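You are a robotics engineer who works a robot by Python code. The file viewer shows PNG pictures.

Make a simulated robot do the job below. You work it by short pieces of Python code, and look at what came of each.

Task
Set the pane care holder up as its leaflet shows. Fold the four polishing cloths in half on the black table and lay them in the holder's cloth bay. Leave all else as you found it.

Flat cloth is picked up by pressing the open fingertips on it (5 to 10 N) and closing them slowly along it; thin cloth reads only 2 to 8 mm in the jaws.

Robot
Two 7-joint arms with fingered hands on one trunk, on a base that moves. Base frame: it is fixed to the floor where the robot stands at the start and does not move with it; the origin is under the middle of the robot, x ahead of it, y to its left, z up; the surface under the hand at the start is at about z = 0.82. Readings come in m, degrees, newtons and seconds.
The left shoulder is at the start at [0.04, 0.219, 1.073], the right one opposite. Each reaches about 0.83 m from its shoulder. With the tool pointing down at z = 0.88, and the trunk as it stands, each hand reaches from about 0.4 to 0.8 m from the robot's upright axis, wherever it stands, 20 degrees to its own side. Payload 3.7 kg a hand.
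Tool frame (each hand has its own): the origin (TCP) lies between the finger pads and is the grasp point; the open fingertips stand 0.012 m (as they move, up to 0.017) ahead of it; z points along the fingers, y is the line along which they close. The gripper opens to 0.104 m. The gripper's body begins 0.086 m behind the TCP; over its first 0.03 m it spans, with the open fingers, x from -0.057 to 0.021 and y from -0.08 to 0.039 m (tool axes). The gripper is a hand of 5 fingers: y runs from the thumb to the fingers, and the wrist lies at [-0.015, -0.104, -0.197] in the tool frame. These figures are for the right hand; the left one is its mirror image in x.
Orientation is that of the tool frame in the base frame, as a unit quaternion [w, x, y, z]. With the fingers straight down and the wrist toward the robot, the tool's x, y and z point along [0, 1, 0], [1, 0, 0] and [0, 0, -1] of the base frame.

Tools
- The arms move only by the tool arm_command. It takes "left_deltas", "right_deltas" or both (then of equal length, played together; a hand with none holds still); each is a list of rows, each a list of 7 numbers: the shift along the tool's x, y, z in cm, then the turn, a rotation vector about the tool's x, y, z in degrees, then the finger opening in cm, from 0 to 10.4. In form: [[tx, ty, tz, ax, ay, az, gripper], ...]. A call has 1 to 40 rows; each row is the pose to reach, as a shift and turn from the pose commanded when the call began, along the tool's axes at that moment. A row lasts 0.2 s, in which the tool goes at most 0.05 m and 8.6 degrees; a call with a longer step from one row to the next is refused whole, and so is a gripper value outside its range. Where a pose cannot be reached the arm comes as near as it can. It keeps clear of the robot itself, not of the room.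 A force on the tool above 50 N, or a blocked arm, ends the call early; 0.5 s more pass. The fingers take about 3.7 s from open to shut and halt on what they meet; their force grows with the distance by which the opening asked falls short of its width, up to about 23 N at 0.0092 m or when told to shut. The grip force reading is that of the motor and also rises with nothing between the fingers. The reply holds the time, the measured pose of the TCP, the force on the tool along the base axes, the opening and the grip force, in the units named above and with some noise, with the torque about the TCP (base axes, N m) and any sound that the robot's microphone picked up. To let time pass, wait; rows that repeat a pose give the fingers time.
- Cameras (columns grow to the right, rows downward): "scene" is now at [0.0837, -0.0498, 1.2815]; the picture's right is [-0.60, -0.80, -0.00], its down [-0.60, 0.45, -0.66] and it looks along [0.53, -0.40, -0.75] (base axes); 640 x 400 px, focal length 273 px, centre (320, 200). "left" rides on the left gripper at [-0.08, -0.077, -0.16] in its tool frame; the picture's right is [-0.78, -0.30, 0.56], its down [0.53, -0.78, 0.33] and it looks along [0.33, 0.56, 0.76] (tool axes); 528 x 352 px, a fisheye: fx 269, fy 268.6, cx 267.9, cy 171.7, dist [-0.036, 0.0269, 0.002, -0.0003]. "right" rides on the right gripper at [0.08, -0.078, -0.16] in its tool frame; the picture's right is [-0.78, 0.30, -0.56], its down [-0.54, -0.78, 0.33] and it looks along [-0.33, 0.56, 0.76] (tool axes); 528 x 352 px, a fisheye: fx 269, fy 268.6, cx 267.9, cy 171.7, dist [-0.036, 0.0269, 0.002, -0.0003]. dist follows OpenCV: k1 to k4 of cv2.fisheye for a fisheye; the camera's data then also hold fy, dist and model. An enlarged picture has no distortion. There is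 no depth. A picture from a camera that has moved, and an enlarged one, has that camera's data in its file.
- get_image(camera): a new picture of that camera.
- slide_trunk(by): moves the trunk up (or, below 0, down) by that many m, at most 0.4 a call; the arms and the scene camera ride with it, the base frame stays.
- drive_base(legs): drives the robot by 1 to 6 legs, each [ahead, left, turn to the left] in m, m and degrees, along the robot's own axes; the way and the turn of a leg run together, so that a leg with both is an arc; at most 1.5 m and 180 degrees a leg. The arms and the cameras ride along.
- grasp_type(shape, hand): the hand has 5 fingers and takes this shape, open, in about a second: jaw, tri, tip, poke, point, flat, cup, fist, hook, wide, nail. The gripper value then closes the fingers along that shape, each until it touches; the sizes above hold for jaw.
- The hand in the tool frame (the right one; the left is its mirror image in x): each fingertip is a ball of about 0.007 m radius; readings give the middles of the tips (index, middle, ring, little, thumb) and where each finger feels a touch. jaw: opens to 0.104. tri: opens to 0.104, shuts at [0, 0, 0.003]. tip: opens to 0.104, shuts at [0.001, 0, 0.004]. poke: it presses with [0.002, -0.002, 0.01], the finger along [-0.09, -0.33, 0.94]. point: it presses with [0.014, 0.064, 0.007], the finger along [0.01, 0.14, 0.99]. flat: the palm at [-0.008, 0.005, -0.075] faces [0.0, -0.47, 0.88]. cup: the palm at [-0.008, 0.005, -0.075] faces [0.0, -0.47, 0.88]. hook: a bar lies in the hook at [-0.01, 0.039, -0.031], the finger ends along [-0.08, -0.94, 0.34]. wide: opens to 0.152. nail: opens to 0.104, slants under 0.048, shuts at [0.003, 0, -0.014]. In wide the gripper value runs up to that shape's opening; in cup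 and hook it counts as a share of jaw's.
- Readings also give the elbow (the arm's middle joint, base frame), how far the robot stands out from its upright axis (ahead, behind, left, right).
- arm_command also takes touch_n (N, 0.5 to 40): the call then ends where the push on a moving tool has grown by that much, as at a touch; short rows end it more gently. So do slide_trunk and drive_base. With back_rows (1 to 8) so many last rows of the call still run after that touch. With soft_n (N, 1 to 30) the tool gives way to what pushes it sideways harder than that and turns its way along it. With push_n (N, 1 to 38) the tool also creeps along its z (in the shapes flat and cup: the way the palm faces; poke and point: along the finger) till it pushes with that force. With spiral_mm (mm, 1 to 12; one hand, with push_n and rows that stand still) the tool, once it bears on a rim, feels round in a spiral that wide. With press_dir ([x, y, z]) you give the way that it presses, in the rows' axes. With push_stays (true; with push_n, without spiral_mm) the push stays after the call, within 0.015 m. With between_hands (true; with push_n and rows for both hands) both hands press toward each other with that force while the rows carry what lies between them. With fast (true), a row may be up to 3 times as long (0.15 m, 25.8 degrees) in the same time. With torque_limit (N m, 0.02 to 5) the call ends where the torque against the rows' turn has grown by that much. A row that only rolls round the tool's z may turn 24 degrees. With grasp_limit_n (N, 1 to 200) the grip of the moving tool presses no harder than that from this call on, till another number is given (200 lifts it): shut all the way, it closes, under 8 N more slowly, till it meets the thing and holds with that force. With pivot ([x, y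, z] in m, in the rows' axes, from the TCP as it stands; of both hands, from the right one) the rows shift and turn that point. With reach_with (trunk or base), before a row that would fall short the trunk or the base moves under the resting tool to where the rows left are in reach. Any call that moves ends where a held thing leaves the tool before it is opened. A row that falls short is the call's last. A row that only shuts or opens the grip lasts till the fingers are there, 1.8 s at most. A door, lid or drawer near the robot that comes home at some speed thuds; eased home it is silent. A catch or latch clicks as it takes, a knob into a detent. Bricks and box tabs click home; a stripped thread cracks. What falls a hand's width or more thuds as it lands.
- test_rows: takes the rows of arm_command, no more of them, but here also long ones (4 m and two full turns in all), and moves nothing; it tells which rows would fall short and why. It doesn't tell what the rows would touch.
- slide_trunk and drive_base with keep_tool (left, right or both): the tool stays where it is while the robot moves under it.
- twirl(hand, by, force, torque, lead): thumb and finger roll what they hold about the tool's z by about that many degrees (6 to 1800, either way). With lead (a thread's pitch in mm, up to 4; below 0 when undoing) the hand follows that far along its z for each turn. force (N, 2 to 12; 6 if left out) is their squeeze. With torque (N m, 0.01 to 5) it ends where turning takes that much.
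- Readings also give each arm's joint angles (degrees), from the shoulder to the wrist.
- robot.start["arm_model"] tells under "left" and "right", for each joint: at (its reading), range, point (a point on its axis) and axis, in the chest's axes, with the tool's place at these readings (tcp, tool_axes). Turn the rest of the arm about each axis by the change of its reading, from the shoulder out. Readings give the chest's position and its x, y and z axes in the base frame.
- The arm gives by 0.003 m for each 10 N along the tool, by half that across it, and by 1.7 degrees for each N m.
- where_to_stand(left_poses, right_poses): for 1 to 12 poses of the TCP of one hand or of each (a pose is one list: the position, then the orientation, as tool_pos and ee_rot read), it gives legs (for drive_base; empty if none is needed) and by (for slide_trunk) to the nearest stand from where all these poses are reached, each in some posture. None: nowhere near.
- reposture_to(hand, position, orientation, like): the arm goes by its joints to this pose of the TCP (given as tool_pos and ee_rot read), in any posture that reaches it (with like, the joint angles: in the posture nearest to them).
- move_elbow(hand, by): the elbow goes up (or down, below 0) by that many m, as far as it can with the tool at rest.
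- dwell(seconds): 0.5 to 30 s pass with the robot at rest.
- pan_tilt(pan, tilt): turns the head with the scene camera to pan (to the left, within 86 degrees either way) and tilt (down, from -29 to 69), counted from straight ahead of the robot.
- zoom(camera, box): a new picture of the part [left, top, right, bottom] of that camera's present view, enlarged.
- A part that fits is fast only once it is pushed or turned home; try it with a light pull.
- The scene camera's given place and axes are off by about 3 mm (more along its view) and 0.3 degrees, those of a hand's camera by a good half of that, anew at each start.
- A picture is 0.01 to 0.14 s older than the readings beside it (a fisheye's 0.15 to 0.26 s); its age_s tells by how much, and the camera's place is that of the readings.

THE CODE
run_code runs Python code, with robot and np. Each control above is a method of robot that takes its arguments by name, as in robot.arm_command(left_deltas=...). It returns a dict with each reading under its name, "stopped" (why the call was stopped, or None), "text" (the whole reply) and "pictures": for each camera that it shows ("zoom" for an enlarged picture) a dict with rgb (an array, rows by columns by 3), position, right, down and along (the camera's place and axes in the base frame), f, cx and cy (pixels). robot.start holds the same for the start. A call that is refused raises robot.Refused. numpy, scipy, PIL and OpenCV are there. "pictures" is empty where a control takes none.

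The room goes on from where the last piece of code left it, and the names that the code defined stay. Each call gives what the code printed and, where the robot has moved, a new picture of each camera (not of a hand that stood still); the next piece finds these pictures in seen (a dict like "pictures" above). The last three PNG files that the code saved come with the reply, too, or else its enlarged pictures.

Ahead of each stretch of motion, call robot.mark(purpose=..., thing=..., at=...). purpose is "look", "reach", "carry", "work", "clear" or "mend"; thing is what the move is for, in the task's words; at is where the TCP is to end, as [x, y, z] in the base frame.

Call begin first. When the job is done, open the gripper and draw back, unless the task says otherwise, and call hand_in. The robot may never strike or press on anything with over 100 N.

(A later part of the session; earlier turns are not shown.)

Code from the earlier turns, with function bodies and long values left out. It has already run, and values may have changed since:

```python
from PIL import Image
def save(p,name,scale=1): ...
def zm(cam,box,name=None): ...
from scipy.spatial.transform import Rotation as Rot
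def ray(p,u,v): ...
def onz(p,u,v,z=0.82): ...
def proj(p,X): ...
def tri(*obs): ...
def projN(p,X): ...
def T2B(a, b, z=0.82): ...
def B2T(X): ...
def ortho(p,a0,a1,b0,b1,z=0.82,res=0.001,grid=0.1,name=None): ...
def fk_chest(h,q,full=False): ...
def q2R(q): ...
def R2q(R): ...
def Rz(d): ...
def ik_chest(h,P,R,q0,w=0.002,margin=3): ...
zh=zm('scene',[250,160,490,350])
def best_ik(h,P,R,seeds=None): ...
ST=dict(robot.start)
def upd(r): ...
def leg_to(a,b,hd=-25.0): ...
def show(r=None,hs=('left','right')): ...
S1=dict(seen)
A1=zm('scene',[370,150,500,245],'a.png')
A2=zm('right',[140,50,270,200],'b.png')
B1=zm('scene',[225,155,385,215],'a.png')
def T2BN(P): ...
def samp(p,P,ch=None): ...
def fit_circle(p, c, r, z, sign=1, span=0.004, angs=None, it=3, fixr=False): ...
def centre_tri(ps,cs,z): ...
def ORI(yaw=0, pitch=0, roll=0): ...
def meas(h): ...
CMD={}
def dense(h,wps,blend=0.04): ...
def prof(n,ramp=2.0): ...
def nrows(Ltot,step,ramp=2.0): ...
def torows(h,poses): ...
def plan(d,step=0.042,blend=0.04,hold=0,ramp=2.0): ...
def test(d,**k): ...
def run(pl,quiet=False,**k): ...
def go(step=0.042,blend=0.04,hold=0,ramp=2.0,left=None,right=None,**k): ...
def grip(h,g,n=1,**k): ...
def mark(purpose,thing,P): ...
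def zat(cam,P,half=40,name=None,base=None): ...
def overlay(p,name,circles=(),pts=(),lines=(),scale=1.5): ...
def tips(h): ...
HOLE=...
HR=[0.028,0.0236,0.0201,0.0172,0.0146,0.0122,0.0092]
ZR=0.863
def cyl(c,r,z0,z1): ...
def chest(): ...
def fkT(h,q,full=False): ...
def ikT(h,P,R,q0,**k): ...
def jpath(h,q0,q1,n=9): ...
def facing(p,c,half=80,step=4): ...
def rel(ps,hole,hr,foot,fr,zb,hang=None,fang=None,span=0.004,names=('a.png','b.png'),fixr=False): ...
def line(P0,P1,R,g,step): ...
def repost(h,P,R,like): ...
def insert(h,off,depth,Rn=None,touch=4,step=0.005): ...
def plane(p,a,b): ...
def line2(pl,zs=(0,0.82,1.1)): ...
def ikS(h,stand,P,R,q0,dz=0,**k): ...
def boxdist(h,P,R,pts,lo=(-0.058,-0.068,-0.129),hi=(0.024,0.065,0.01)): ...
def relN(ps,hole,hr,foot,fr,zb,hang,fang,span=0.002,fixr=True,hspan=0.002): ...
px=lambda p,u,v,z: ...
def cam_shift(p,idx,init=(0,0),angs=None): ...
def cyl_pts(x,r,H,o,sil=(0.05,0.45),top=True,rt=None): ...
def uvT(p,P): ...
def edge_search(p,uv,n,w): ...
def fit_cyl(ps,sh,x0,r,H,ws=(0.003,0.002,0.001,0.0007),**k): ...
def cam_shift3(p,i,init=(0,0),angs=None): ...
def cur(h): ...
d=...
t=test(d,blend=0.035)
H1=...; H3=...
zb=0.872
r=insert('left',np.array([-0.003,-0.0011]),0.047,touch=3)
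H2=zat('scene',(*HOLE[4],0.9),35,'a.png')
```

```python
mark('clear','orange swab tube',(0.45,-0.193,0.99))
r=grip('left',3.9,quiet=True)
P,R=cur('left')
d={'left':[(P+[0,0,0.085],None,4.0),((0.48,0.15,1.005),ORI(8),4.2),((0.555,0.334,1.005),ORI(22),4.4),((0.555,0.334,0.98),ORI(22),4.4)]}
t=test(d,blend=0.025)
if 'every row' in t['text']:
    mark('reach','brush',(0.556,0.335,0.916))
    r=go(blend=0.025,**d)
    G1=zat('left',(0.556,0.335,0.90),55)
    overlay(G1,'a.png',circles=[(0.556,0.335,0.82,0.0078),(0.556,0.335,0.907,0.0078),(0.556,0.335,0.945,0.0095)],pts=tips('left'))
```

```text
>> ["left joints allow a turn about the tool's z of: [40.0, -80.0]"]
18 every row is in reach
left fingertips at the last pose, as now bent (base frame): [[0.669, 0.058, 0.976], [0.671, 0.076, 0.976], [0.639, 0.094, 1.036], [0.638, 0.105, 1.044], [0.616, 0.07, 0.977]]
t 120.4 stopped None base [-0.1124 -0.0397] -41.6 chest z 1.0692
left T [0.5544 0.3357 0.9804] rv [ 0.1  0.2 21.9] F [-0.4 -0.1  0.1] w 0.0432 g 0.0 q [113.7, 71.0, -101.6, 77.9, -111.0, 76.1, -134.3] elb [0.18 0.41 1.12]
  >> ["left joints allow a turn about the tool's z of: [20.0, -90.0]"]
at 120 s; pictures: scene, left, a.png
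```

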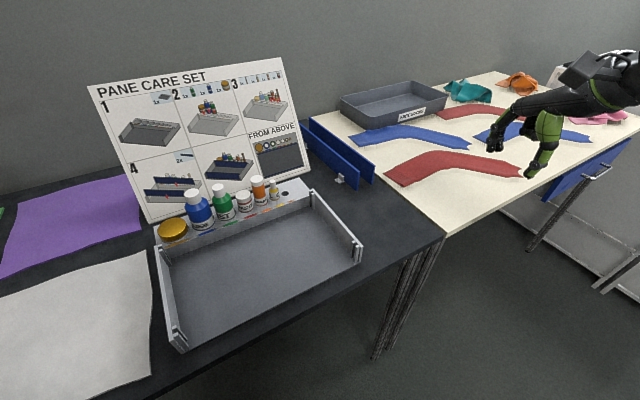

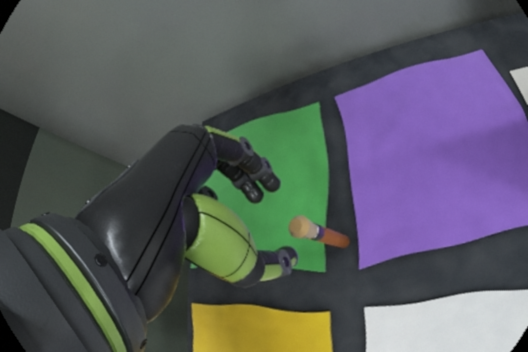

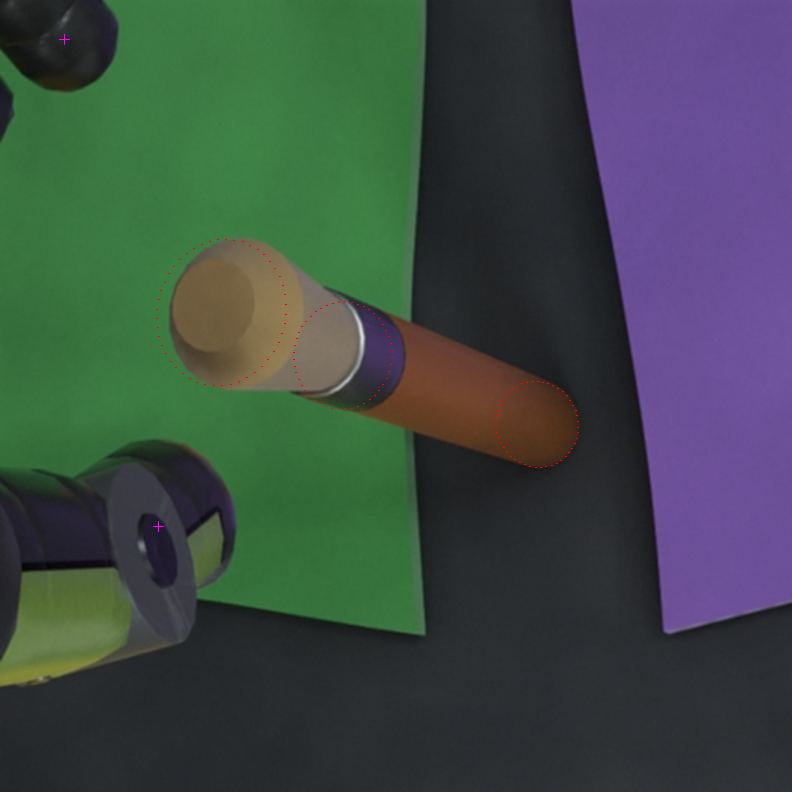

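```python
r=go(left=[((0.5565,0.3355,0.96),ORI(22),4.2),((0.5565,0.3355,0.912),ORI(22),3.4)],step=0.025,quiet=True)
r=grip('left',0.4,grasp_limit_n=8); print(r['left_touch'])
d={'left':[((0.5565,0.3355,0.98),),((0.42,0.2,1.015),ORI(15)),((0.36,-0.05,1.015),ORI(-5)),((0.375,-0.253,1.005),ORI(-15)),((0.4535,-0.253,0.995),),((0.4535,-0.253,0.958),)]}
t=test(d,blend=0.035)
if 'every row' in t['text'] and sum(x is not None for x in r['left_touch'])==3:
    mark('carry','brush',(0.453,-0.253,0.919))
    r=go(blend=0.035,**d); print(r['left_touch'])
    H1=zat('left',(*HOLE[6],0.885),40); H2=zat('scene',(*HOLE[6],0.895),26); H3=zat('right',(*HOLE[6],0.89),25)
    for n,p in zip('abc',(H1,H2,H3)): overlay(p,n+'.png',circles=[(*HOLE[i],ZR,HR[i]) for i in (6,)])
```

```text
>> ["left joints allow a turn about the tool's z of: [30.0, -90.0]"]
t 124.5 stopped None base [-0.1124 -0.0397] -41.6 chest z 1.0692
left T [0.5572 0.3342 0.9112] rv [-0.2 -0.1 21.9] F [-0.4 -0.1  0. ] w 0.0118 g 8.4 q [105.8, 73.0, -103.4, 80.9, -113.7, 67.2, -128.8] elb [0.18 0.41 1.1 ]
  >> ["left joints allow a turn about the tool's z of: [30.0, -90.0]"]
[[-0.0056, 0.0075, 0.0029], [0.0053, 0.0044, 0.003], None, None, [-0.0011, -0.0072, 0.002]]
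23 every row is in reach
left fingertips at the last pose, as now bent (base frame): [[0.309, -0.436, 0.954], [0.318, -0.421, 0.954], [0.316, -0.399, 1.017], [0.322, -0.39, 1.023], [0.295, -0.415, 0.955]]
t 130.1 stopped None base [-0.1124 -0.0397] -41.6 chest z 1.0696
left T [ 0.456  -0.2534  0.9572] rv [  0.2  -0.1 -14.4] F [-0.4  0.  -0.1] w 0.0108 g 8.2 q [104.8, 4.6, -96.9, 68.4, -108.8, 75.5, -110.5] elb [0.29 0.07 1.15]
  >> ["left joints allow a turn about the tool's z of: [40.0, -50.0]"]
[[-0.0054, 0.0056, 0.0032], [0.0053, 0.0059, 0.0042], None, None, [-0.001, -0.0069, 0.0022]]
at 130 s; pictures: scene, left, a.png, b.png, c.png
```

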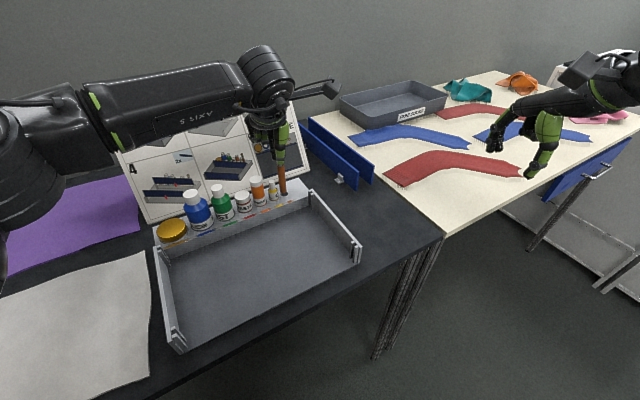

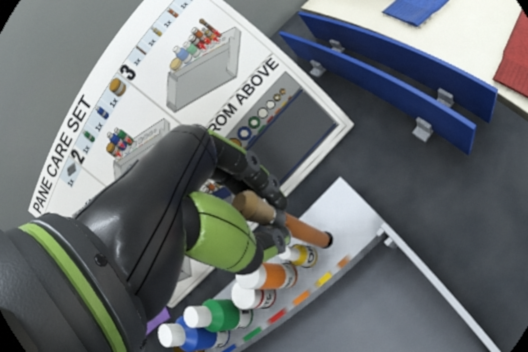

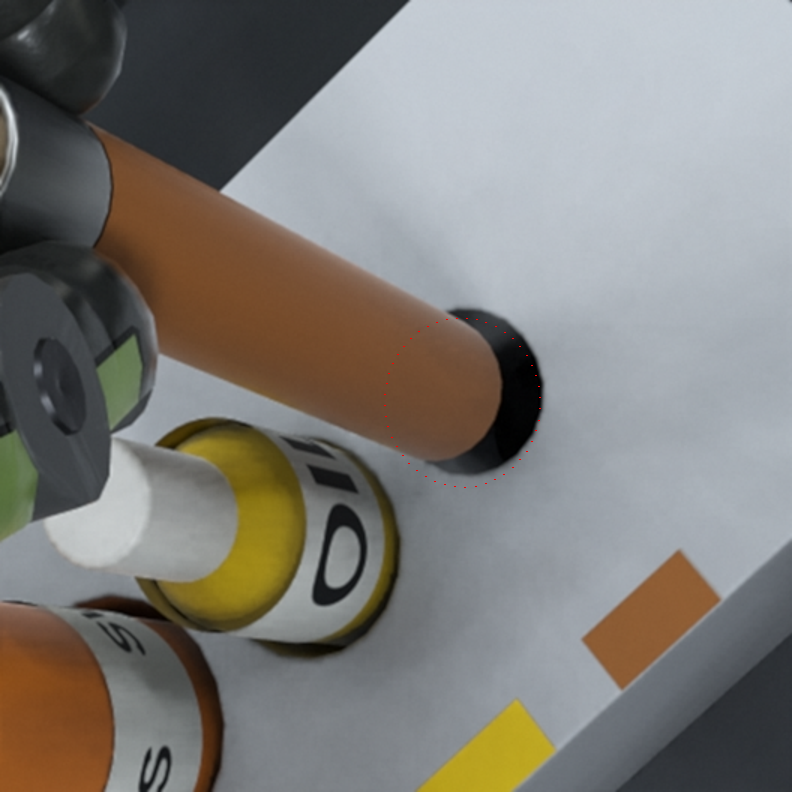

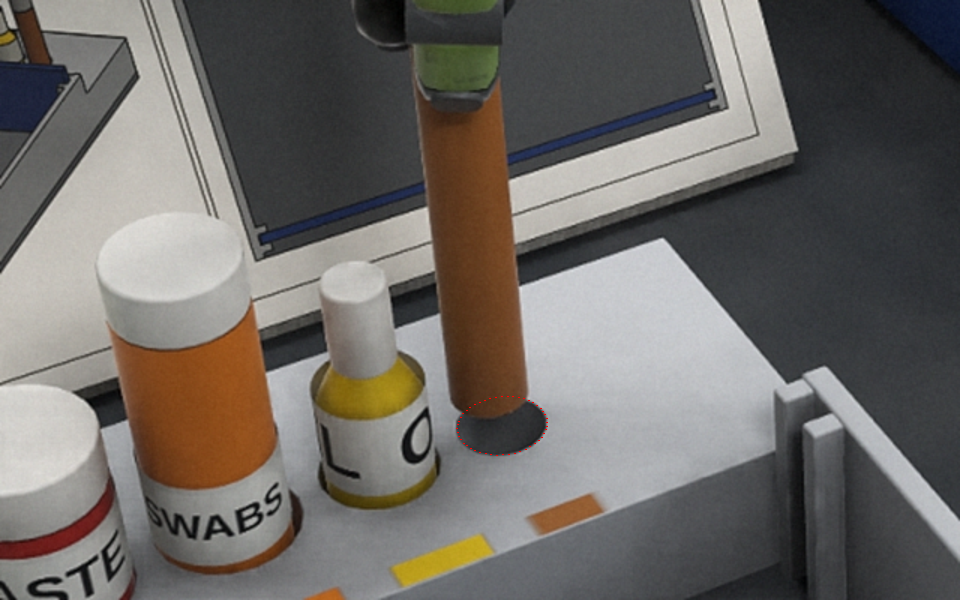

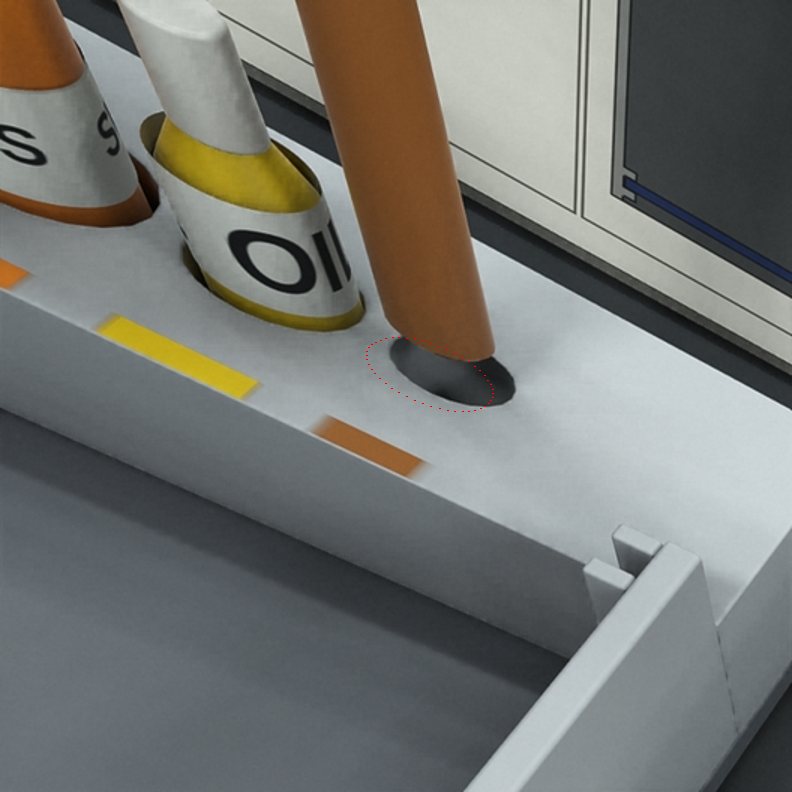

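```python
zb=0.871
off,zf=relN([H1,H2,H3],[px(H1,468,391,ZR),HOLE[6],px(H3,452,371,ZR)],HR[6],[px(H1,435,385,zb),px(H2,488,393,zb),px(H3,440,328,zb)],0.0079,zb,
  hang=[np.arange(150,280,4),np.arange(90,250,4),np.arange(150,320,4)],fang=[np.arange(140,280,4),np.arange(90,240,4),np.arange(150,300,4)],span=0.0012,hspan=0.001)
```

```text
hole [ 0.4529 -0.2528] 5e-05 foot [ 0.4526 -0.2522] 0.0079 5e-05 off [-0.0003  0.0006] per z [-0.3757 -0.2436]
hole [ 0.4522 -0.2516] 5e-05 foot [ 0.454  -0.2506] 0.0079 0.0001 off [0.0018 0.001 ] per z [-1.1348  0.3841]
hole [ 0.4565 -0.2536] 5e-05 foot [ 0.4577 -0.2531] 0.0079 0.0001 off [0.0012 0.0005] per z [-1.0692 -0.6747]
offset [0.0003 0.0006] foot z 0.8716974752616536 [array([-0.0006,  0.0004]), array([0.001 , 0.0013]), array([0.0004, 0.    ])]
at 130 s; pictures: a.png, b.png, c.png
```

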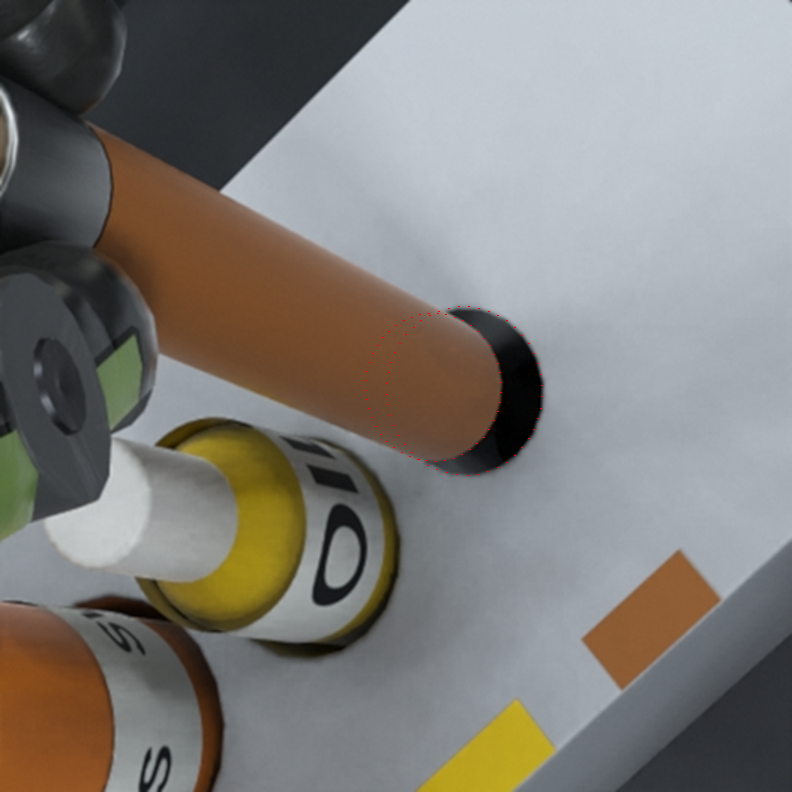

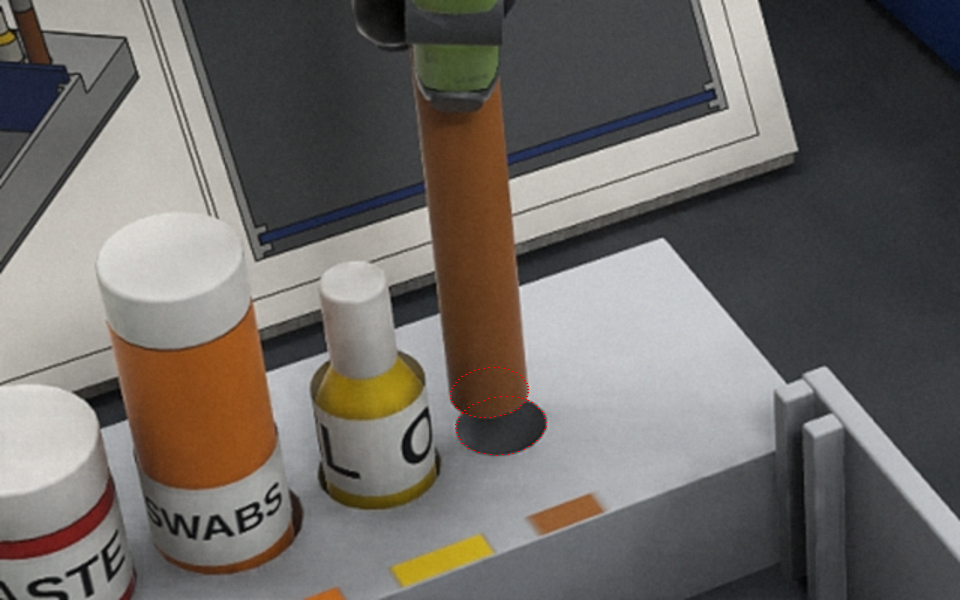

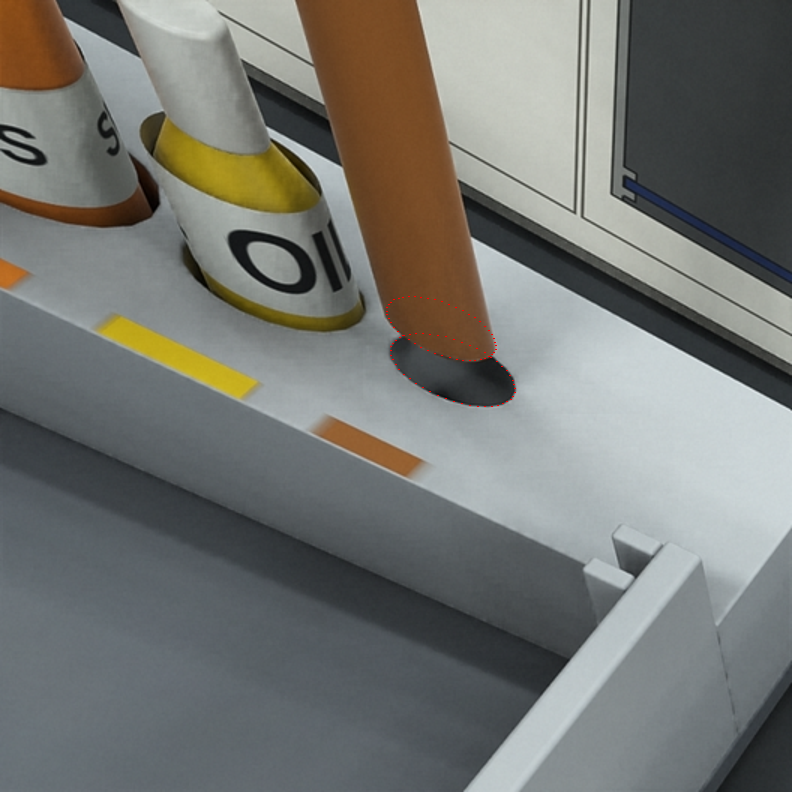

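```python
r=insert('left',np.array([0.0,0.0006]),0.044,touch=3); print(r['left_touch'])
H2=zat('scene',(*HOLE[6],0.9),35,'a.png')
```

```text
t 132.9 stopped stopped in row 10 (left hand): the force on the tool changed by as much as was asked; the commanded pose now lies on the row's line, as far along as the tool got base [-0.1124 -0.0397] -41.6 chest z 1.0696
left T [ 0.4559 -0.2547  0.9178] rv [  0.2  -0.1 -14.4] F [-0.4  0.4  1.1] w 0.011 g 8.1 q [101.4, 4.7, -99.2, 69.9, -111.8, 72.8, -107.4] elb [0.29 0.07 1.13]
  >> ["left joints allow a turn about the tool's z of: [40.0, -50.0]", "stopped in row 10 (left hand): the force on the tool changed by as much as was asked; the commanded pose now lies on the row's line, as far along as the tool got"]
[[-0.0044, 0.0073, 0.0035], [0.005, 0.0053, 0.0037], None, None, [-0.0012, -0.0068, 0.0026]]
at 133 s; pictures: scene, left, a.png
```

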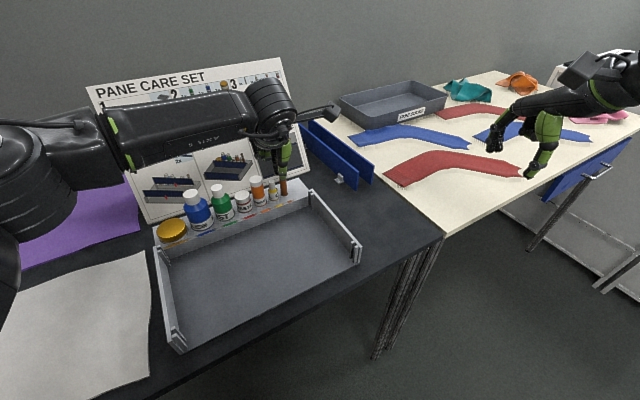

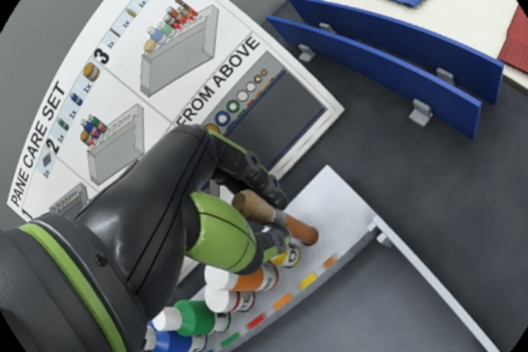

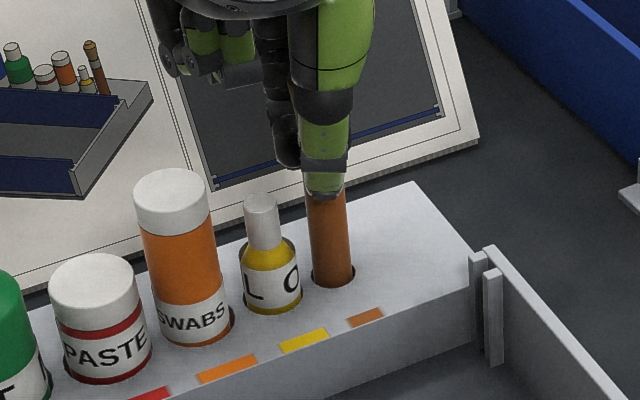

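```python
W1=zm('left',[260,0,520,160],'a.png'); W2=zm('scene',[295,105,405,200],'b.png'); W3=zm('right',[100,0,230,110],'c.png')
```

```text
at 133 s; pictures: a.png, b.png, c.png
```

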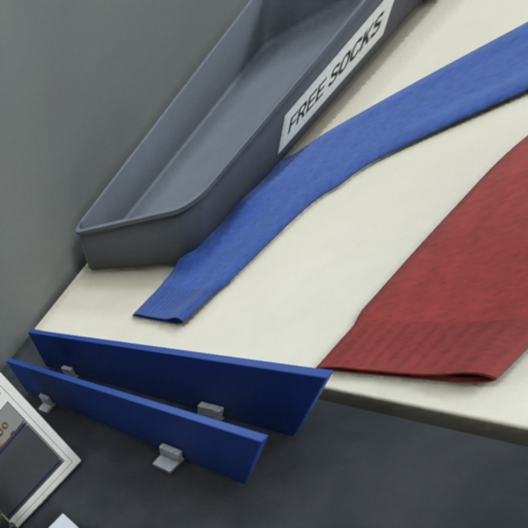

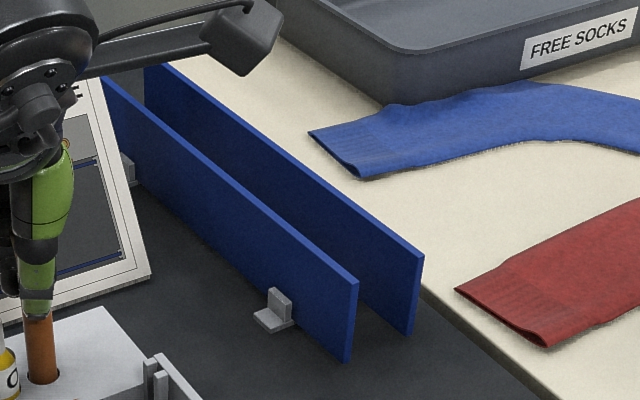

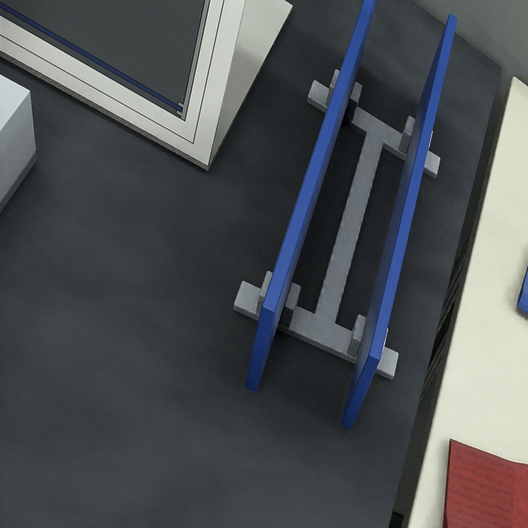

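```python
def mosaic(ps,name,cols=2):
    ims=[np.asarray(p['rgb']).astype('uint8') for p in ps]; H=max(i.shape[0] for i in ims); W=max(i.shape[1] for i in ims)
    rows=int(np.ceil(len(ims)/cols)); M=np.zeros((rows*H,cols*W,3),'uint8')
    for k,i in enumerate(ims): M[(k//cols)*H:(k//cols)*H+i.shape[0],(k%cols)*W:(k%cols)*W+i.shape[1]]=i
    Image.fromarray(M).save(name)
CN=dict(RL=(0.40,0.02,0.865),RR=(0.41,-0.295,0.865),FL=(0.235,0.02,0.865),FR=(0.245,-0.295,0.865))
Z={k:zat('scene',v,26) for k,v in CN.items()}
mosaic([Z['RL'],Z['RR'],Z['FL'],Z['FR']],'a.png')
ZL=zat('left',CN['RR'],30,'b.png'); ZRr=zat('right',CN['FR'],40,'c.png')
```

```text
at 133 s; pictures: a.png, b.png, c.png
```

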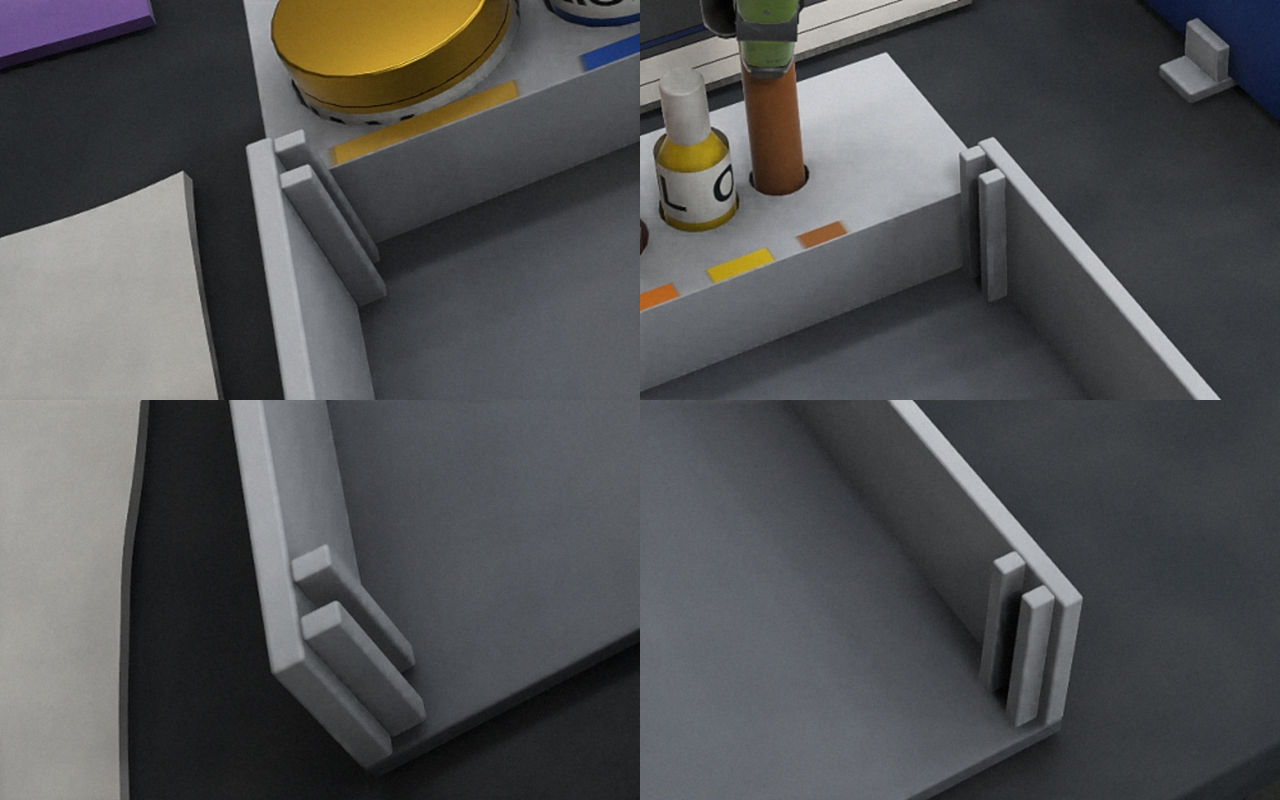

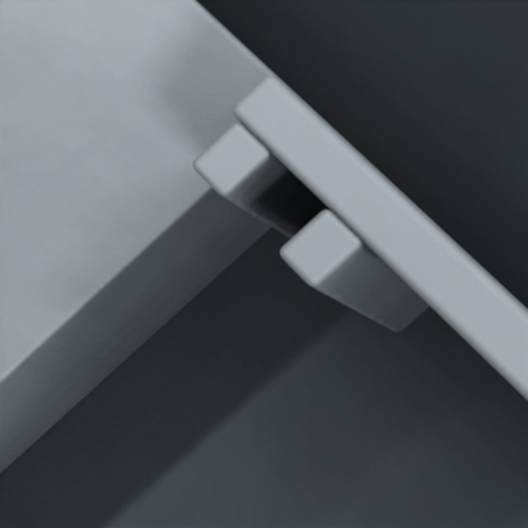

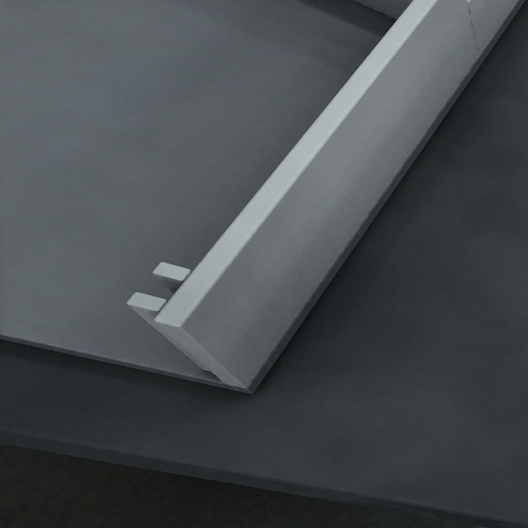

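```python
def T(*o):
    X,e=tri(*o); return B2T(X).round(4),e
print('RR side wall far outer corner',T((Z['RR'],994-640,138),(ZL,272,76),(B1,586,151),(zh,456,68)))
print('RR post2 top centre',T((Z['RR'],991.5-640,176),(ZL,321,248),(B1,579.5,168),(H3,609/1.5,575/1.5)))
print('RR post1 top centre',T((Z['RR'],973-640,153),(ZL,231,159),(B1,573,155),(H3,637/1.5,540/1.5)))
print('FR post top',T((Z['FR'],1037-640,597-400),(ZRr,147,301),(A1,177,329),(A2,42,267)),T((Z['FR'],1008-640,562-400),(ZRr,171,271),(A1,166,311),(A2,57,250)))
print('FR wall corner',T((Z['FR'],1082-640,598-400),(ZRr,181,326),(A1,200,334),(A2,57,291)))
print('FL post top',T((Z['FL'],322,620-400),(zh,139,355)),T((Z['FL'],312,563-400),(zh,137.5,338)))
print('RL post top',T((Z['RL'],296,178),(zh,113,152),(B1,48,246)),T((Z['RL'],289,142),(zh,111,139),(B1,47,236)))
for z in (0.878,0.882):
  for k,pts in dict(RL=[(289,142),(296,178)],RR=[(333,153),(351.5,176)],FL=[(312,163),(322,220)],FR=[(368,162),(397,197)]).items():
    print(z,k,[B2T(onz(Z[k],u,v,z)).round(4) for u,v in pts])
print('wall1 near top',T((W2,356,282),(W3,267,311),(W1,265,438),(A1,252,65),(A2,416,197)))
print('wall1 near bottom',T((W2,346,362),(W3,253,390),(W1,246,482),(A1,230,141),(A2,375,245)))
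print('wall2 near top',T((W2,421,255),(W3,374,357),(W1,330,373),(A1,325,52),(A2,483,240)))
print('wall2 near bottom',T((W2,410,335),(W3,347,428),(W1,293,434),(A1,300,130),(A2,435,285)))
print('wall2 far top',T((W3,453,16),(W1,31,332)))
print('wall1 far top',T((W3,370,-3),(W1,9,361)))
```

```text
RR side wall far outer corner (array([ 0.4172, -0.3104,  0.8806]), [0.001, 0.0006, 0.0005, 0.0011])
RR post2 top centre (array([ 0.4036, -0.3017,  0.8793]), [0.0005, 0.0017, 0.001, 0.0024])
RR post1 top centre (array([ 0.4155, -0.3016,  0.88  ]), [0.0008, 0.0018, 0.0006, 0.0025])
FR post top (array([ 0.2305, -0.3042,  0.879 ]), [0.0009, 0.0013, 0.0014, 0.0017]) (array([ 0.2425, -0.3039,  0.8791]), [0.0007, 0.0013, 0.0015, 0.0016])
FR wall corner (array([ 0.2253, -0.3142,  0.8781]), [0.0008, 0.0014, 0.0009, 0.0005])
FL post top (array([0.2221, 0.0159, 0.881 ]), [0.0006, 0.0006]) (array([0.2317, 0.0153, 0.8849]), [0.0005, 0.0005])
RL post top (array([0.3797, 0.0167, 0.8938]), [0.0013, 0.0011, 0.0003]) (array([0.3985, 0.0185, 0.8866]), [0.002, 0.0012, 0.0011])
0.878 RL [array([0.4103, 0.0216, 0.878 ]), array([0.3977, 0.0211, 0.878 ])]
0.878 RR [array([ 0.4168, -0.3018,  0.878 ]), array([ 0.4046, -0.3018,  0.878 ])]
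0.878 FL [array([0.2358, 0.0175, 0.878 ]), array([0.2235, 0.0172, 0.878 ])]
0.878 FR [array([ 0.2426, -0.3047,  0.878 ]), array([ 0.2301, -0.3048,  0.878 ])]
0.882 RL [array([0.4061, 0.0205, 0.882 ]), array([0.3936, 0.0201, 0.882 ])]
0.882 RR [array([ 0.4126, -0.2998,  0.882 ]), array([ 0.4005, -0.2998,  0.882 ])]
0.882 FL [array([0.2333, 0.0165, 0.882 ]), array([0.2212, 0.0162, 0.882 ])]
0.882 FR [array([ 0.24  , -0.3026,  0.882 ]), array([ 0.2276, -0.3027,  0.882 ])]
wall1 near top (array([ 0.4109, -0.4334,  0.8885]), [0.0004, 0.0024, 0.0029, 0.0003, 0.0011])
wall1 near bottom (array([ 0.4119, -0.4339,  0.8281]), [0.0008, 0.0037, 0.0044, 0.001, 0.0018])
wall2 near top (array([ 0.415 , -0.4837,  0.8886]), [0.0001, 0.0025, 0.0042, 0.0008, 0.0029])
wall2 near bottom (array([ 0.4156, -0.4845,  0.8267]), [0.0009, 0.0031, 0.0048, 0.0014, 0.0029])
wall2 far top (array([ 0.739 , -0.4677,  0.886 ]), [0.0071, 0.0071])
wall1 far top (array([ 0.7352, -0.4176,  0.8753]), [0.0027, 0.0027])
at 133 s; pictures: none, as the robot has not moved
```

```python
mark('clear','brush',(0.33,0.15,1.05))
r=grip('left',3.4,quiet=True)
P,R=cur('left')
d={'left':[(P+[0,0,0.095],None,3.6),((0.33,0.16,1.05),ORI(-10),3.6)]}
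t=test(d,blend=0.025)
if 'every row' in t['text']: r=go(blend=0.025,**d)
p=S1['right']
for z in (0.15,0.25): print([(B2T(onz(p,u,v,z))[:2]-[-0.201,-0.052]).round(2) for u,v in [(5,199),(45,222),(67,255),(73,290),(58,325),(30,342)]])
qR=np.array(ST['right_joint angles'])
sq=[('w1',(0.573,-0.4255,0.885),ORI(93)),('w2',(0.577,-0.4757,0.885),ORI(93)),('mid',(0.33,-0.40,0.96),ORI(80)),('rear',(0.4065,-0.155,0.94),ORI(1)),('front',(0.2325,-0.144,0.94),ORI(1))]
for stand in [(-0.02,-0.2,10),(-0.05,-0.2,20),(-0.03,-0.16,10),(-0.2,-0.05,0)]:
    print(stand); q=qR
    for n,P,R in sq:
        q,e,el,wr=ikS('right',stand,P,R,[70,30,-60,90,60,-80,0]); print('  ',n,q.round(0),round(e,4),'elbow',el.round(2),'wrist',wr.round(2))
```

```text
>> ["left joints allow a turn about the tool's z of: [40.0, -50.0]"]
15 every row is in reach
left fingertips at the last pose, as now bent (base frame): [[0.384, -0.016, 1.045], [0.394, -0.001, 1.045], [0.379, 0.03, 1.106], [0.384, 0.041, 1.112], [0.349, 0.02, 1.046]]
t 138.6 stopped None base [-0.1124 -0.0397] -41.6 chest z 1.0699
left T [0.3324 0.1612 1.0491] rv [ -0.2  -0.1 -10.6] F [-0.4 -0.1 -0.2] w 0.0355 g 0.1 q [121.8, 80.7, -82.8, 128.2, -91.7, 94.7, -127.6] elb [0.13 0.44 1.11]
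  >> ["left joints allow a turn about the tool's z of: [30.0, -140.0]"]
[array([0.22, 0.17]), array([ 0.25, -0.03]), array([ 0.19, -0.17]), array([ 0.09, -0.25]), array([-0.07, -0.25]), array([-0.19, -0.18])]
[array([0.22, 0.13]), array([ 0.25, -0.05]), array([ 0.2 , -0.18]), array([ 0.1 , -0.26]), array([-0.04, -0.26]), array([-0.15, -0.19])]
(-0.02, -0.2, 10)
   w1 [  67.   43.  -39.   59.   93. -100.  -71.] 0.0 elbow [ 0.32 -0.57  1.  ] wrist [ 0.59 -0.53  1.08]
   w2 [  69.   45.  -38.   51.   93. -103.  -79.] 0.0 elbow [ 0.31 -0.58  1.01] wrist [ 0.6  -0.58  1.08]
   mid [  30.   54.    9.  129.  104. -107.  -15.] 0.0 elbow [ 0.21 -0.64  0.93] wrist [ 0.33 -0.51  1.16]
   rear [  87.   21.  -74.  119.   56. -112.   95.] 0.0 elbow [ 0.37 -0.45  1.06] wrist [ 0.3  -0.17  1.14]
   front [ 107.    2.  -83.  137.   84. -112.  140.] 0.0 elbow [ 0.35 -0.35  1.17] wrist [ 0.13 -0.16  1.14]
(-0.05, -0.2, 20)
   w1 [ 63.  55. -35.  59.  97. -99. -72.] 0.0 elbow [ 0.31 -0.57  1.  ] wrist [ 0.59 -0.53  1.08]
   w2 [  65.   57.  -35.   51.   95. -103.  -81.] 0.0 elbow [ 0.31 -0.58  1.01] wrist [ 0.6  -0.58  1.08]
   mid [  15.   55.   31.  129.  105. -112.  -16.] 0.0 elbow [ 0.21 -0.62  0.91] wrist [ 0.33 -0.51  1.16]
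   rear [  86.   34.  -73.  122.   57. -112.   95.] 0.0 elbow [ 0.37 -0.45  1.06] wrist [ 0.3  -0.17  1.14]
   front [ 108.   13.  -86.  140.   86. -112.  142.] 0.0 elbow [ 0.36 -0.34  1.17] wrist [ 0.13 -0.16  1.14]
(-0.03, -0.16, 10)
   w1 [  70.   44.  -39.   50.   92. -103.  -79.] 0.0 elbow [ 0.31 -0.53  1.01] wrist [ 0.59 -0.53  1.08]
   w2 [  75.   44.  -40.   37.   89. -106.  -89.] 0.0 elbow [ 0.31 -0.53  1.03] wrist [ 0.6  -0.58  1.08]
   mid [  26.   54.   17.  124.  105. -112.  -22.] 0.0 elbow [ 0.19 -0.61  0.92] wrist [ 0.33 -0.51  1.16]
   rear [  83.   28.  -70.  123.   55. -112.   90.] 0.0 elbow [ 0.35 -0.45  1.05] wrist [ 0.3  -0.17  1.14]
   front [ 107.   10.  -83.  141.   86. -112.  138.] 0.0052 elbow [ 0.35 -0.35  1.17] wrist [ 0.13 -0.15  1.14]
(-0.2, -0.05, 0)
   w1 [  88.   22.  -53.    8.   88.  -78. -108.] 0.0846 elbow [ 0.14 -0.37  1.08] wrist [ 0.42 -0.47  1.08]
   w2 [  89.   26.  -67.    8.  101.  -76. -112.] 0.0948 elbow [ 0.13 -0.39  1.08] wrist [ 0.4  -0.5   1.08]
   mid [  75.   46.  -37.   60.   95. -107.  -65.] 0.0 elbow [ 0.06 -0.49  1.03] wrist [ 0.33 -0.51  1.16]
   rear [ 75.  23. -55.  85.  43. -92.  45.] 0.0 elbow [ 0.13 -0.37  1.01] wrist [ 0.3  -0.17  1.14]
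   front [  72.   31.  -56.  126.   51. -112.   71.] 0.0 elbow [ 0.11 -0.42  1.  ] wrist [ 0.13 -0.16  1.14]
at 139 s; pictures: scene, left
```

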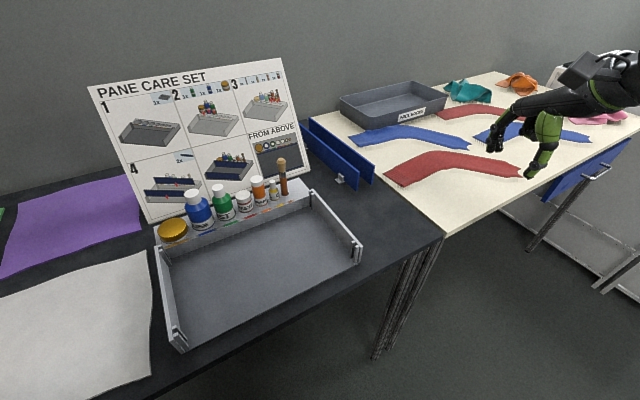

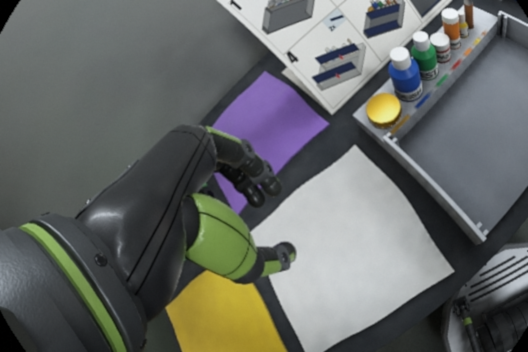

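```python
for stand,dz in [((-0.02,-0.17,10),0.08),((-0.02,-0.17,10),0.13),((-0.04,-0.19,15),0.1),((-0.22,-0.08,0),0.1)]:
    print(stand,dz)
    for n,P,R in sq:
        q,e,el,wr=ikS('right',stand,P,R,[70,30,-60,90,60,-80,0],dz=dz); print('  ',n,q.round(0),round(e,4),'elbow',el.round(2),'wrist',wr.round(2))
```

```text
(-0.02, -0.17, 10) 0.08
   w1 [ 60.  44. -39.  54.  93. -95. -81.] 0.0 elbow [ 0.3  -0.55  1.05] wrist [ 0.59 -0.53  1.08]
   w2 [ 63.  45. -38.  43.  91. -98. -91.] 0.0 elbow [ 0.31 -0.55  1.06] wrist [ 0.6  -0.58  1.08]
   mid [  10.   43.   22.  129.   92. -112.  -31.] 0.0 elbow [ 0.15 -0.59  0.94] wrist [ 0.33 -0.51  1.16]
   rear [  68.   26.  -71.  124.   39. -112.   88.] 0.0 elbow [ 0.35 -0.45  1.05] wrist [ 0.3  -0.17  1.14]
   front [  97.    3.  -97.  141.   70. -112.  145.] 0.0065 elbow [ 0.37 -0.32  1.19] wrist [ 0.13 -0.15  1.14]
(-0.02, -0.17, 10) 0.13
   w1 [ 56.  42. -39.  49.  92. -91. -87.] 0.0 elbow [ 0.3  -0.54  1.08] wrist [ 0.59 -0.53  1.08]
   w2 [ 60.  42. -39.  38.  90. -94. -96.] 0.0 elbow [ 0.31 -0.54  1.1 ] wrist [ 0.6  -0.58  1.08]
   mid [   1.   40.   22.  128.   85. -108.  -40.] 0.0 elbow [ 0.12 -0.58  0.97] wrist [ 0.33 -0.51  1.16]
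   rear [  51.   23.  -64.  123.   22. -112.   78.] 0.0 elbow [ 0.31 -0.44  1.02] wrist [ 0.3  -0.17  1.14]
   front [  89.    3. -107.  141.   57. -112.  147.] 0.0027 elbow [ 0.37 -0.32  1.19] wrist [ 0.13 -0.16  1.14]
(-0.04, -0.19, 15) 0.1
   w1 [ 56.  47. -37.  53.  93. -92. -82.] 0.0 elbow [ 0.3  -0.55  1.06] wrist [ 0.59 -0.53  1.08]
   w2 [ 59.  48. -37.  43.  92. -95. -91.] 0.0 elbow [ 0.3  -0.56  1.08] wrist [ 0.6  -0.58  1.08]
   mid [ 71.  99. -77. 130. 113. -55. -43.] 0.0 elbow [ 0.11 -0.7   1.19] wrist [ 0.33 -0.51  1.16]
   rear [  62.   27.  -67.  122.   33. -112.   85.] 0.0 elbow [ 0.34 -0.45  1.04] wrist [ 0.3  -0.17  1.14]
   front [  93.    7. -101.  141.   63. -112.  146.] 0.0 elbow [ 0.37 -0.33  1.19] wrist [ 0.13 -0.16  1.14]
(-0.22, -0.08, 0) 0.1
   w1 [  80.   19.  -47.    8.   84.  -68. -111.] 0.0946 elbow [ 0.12 -0.38  1.13] wrist [ 0.4  -0.47  1.09]
   w2 [  79.   22.  -39.    8.   76.  -68. -114.] 0.1043 elbow [ 0.12 -0.4   1.13] wrist [ 0.39 -0.5   1.1 ]
   mid [ 64.  43. -39.  60.  93. -95. -70.] 0.0 elbow [ 0.04 -0.51  1.08] wrist [ 0.33 -0.51  1.16]
   rear [ 67.  17. -58.  78.  35. -81.  47.] 0.0 elbow [ 0.11 -0.38  1.06] wrist [ 0.3  -0.17  1.14]
   front [  53.   24.  -56.  120.   28. -106.   63.] 0.0 elbow [ 0.06 -0.41  1.  ] wrist [ 0.13 -0.16  1.14]
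at 139 s; pictures: none, as the robot has not moved
```

```python
mark('reach','blue wall',(0.58,-0.425,0.888))
r=upd(robot.drive_base(legs=[leg_to(-0.025,-0.175,-25+10)])); CMD.clear(); show(r)
d={'right':[((0.555,-0.44,0.99),ORI(93),3.0),((0.558,-0.4265,0.93),ORI(93),2.6)]}
t=test(d)
t=test({'right':d['right']+[((0.558,-0.4265,0.885),),((0.558,-0.4265,0.96),),((0.36,-0.40,0.96),ORI(85)),((0.33,-0.2,0.96),ORI(1)),((0.4065,-0.155,0.96),),((0.4065,-0.155,0.885),)]})
```

```text
t 140.4 stopped None base [-0.0232 -0.1745] -15.4 chest z 1.0698
left T [0.2833 0.2012 1.0492] rv [-0.3 -0.2 15.7] F [-0.4 -0.4  0.1] w 0.0355 g 0.2 q [121.8, 80.7, -82.8, 128.3, -91.7, 94.7, -127.6] elb [-0.02  0.36  1.11]
right T [ 0.4581 -0.523   1.0307] rv [ 0.1 -0.1  9.8] F [ 0.2  0.4 -0.2] w 0.0653 g 0.0 q [52.1, 78.0, -14.0, 109.5, 79.8, -95.0, 22.0] elb [ 0.17 -0.68  1.04]
15 every row is in reach
right fingertips at the last pose, as now bent (base frame): [[0.334, -0.583, 0.925], [0.35, -0.59, 0.925], [0.348, -0.638, 0.984], [0.358, -0.643, 0.991], [0.312, -0.66, 0.926]]
38 every row is in reach
right fingertips at the last pose, as now bent (base frame): [[0.344, -0.32, 0.88], [0.337, -0.336, 0.88], [0.288, -0.332, 0.939], [0.283, -0.342, 0.946], [0.268, -0.296, 0.881]]
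at 140 s; pictures: scene, right, left
```

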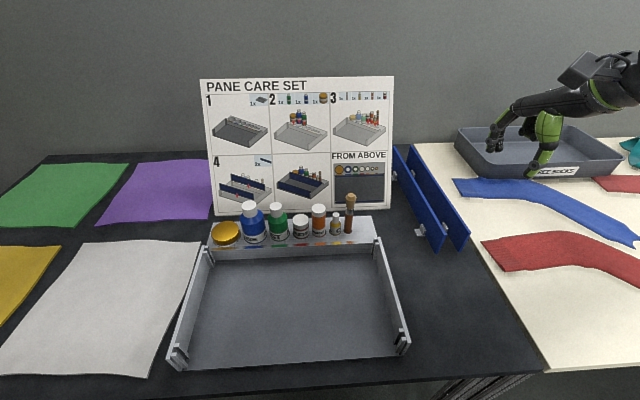

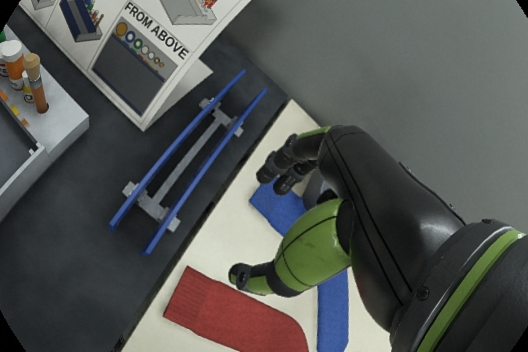

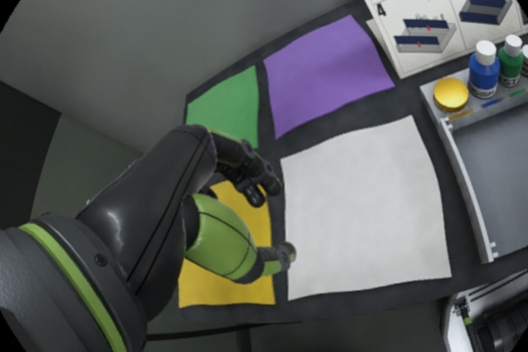

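```python
W4=zm('scene',[375,135,490,260],'a.png'); W5=zm('right',[95,55,285,265],'b.png')
Z={k:zat('scene',v,22) for k,v in CN.items()}
mosaic([Z['RL'],Z['RR'],Z['FL'],Z['FR']],'c.png')
```

```text
at 140 s; pictures: a.png, b.png, c.png
```

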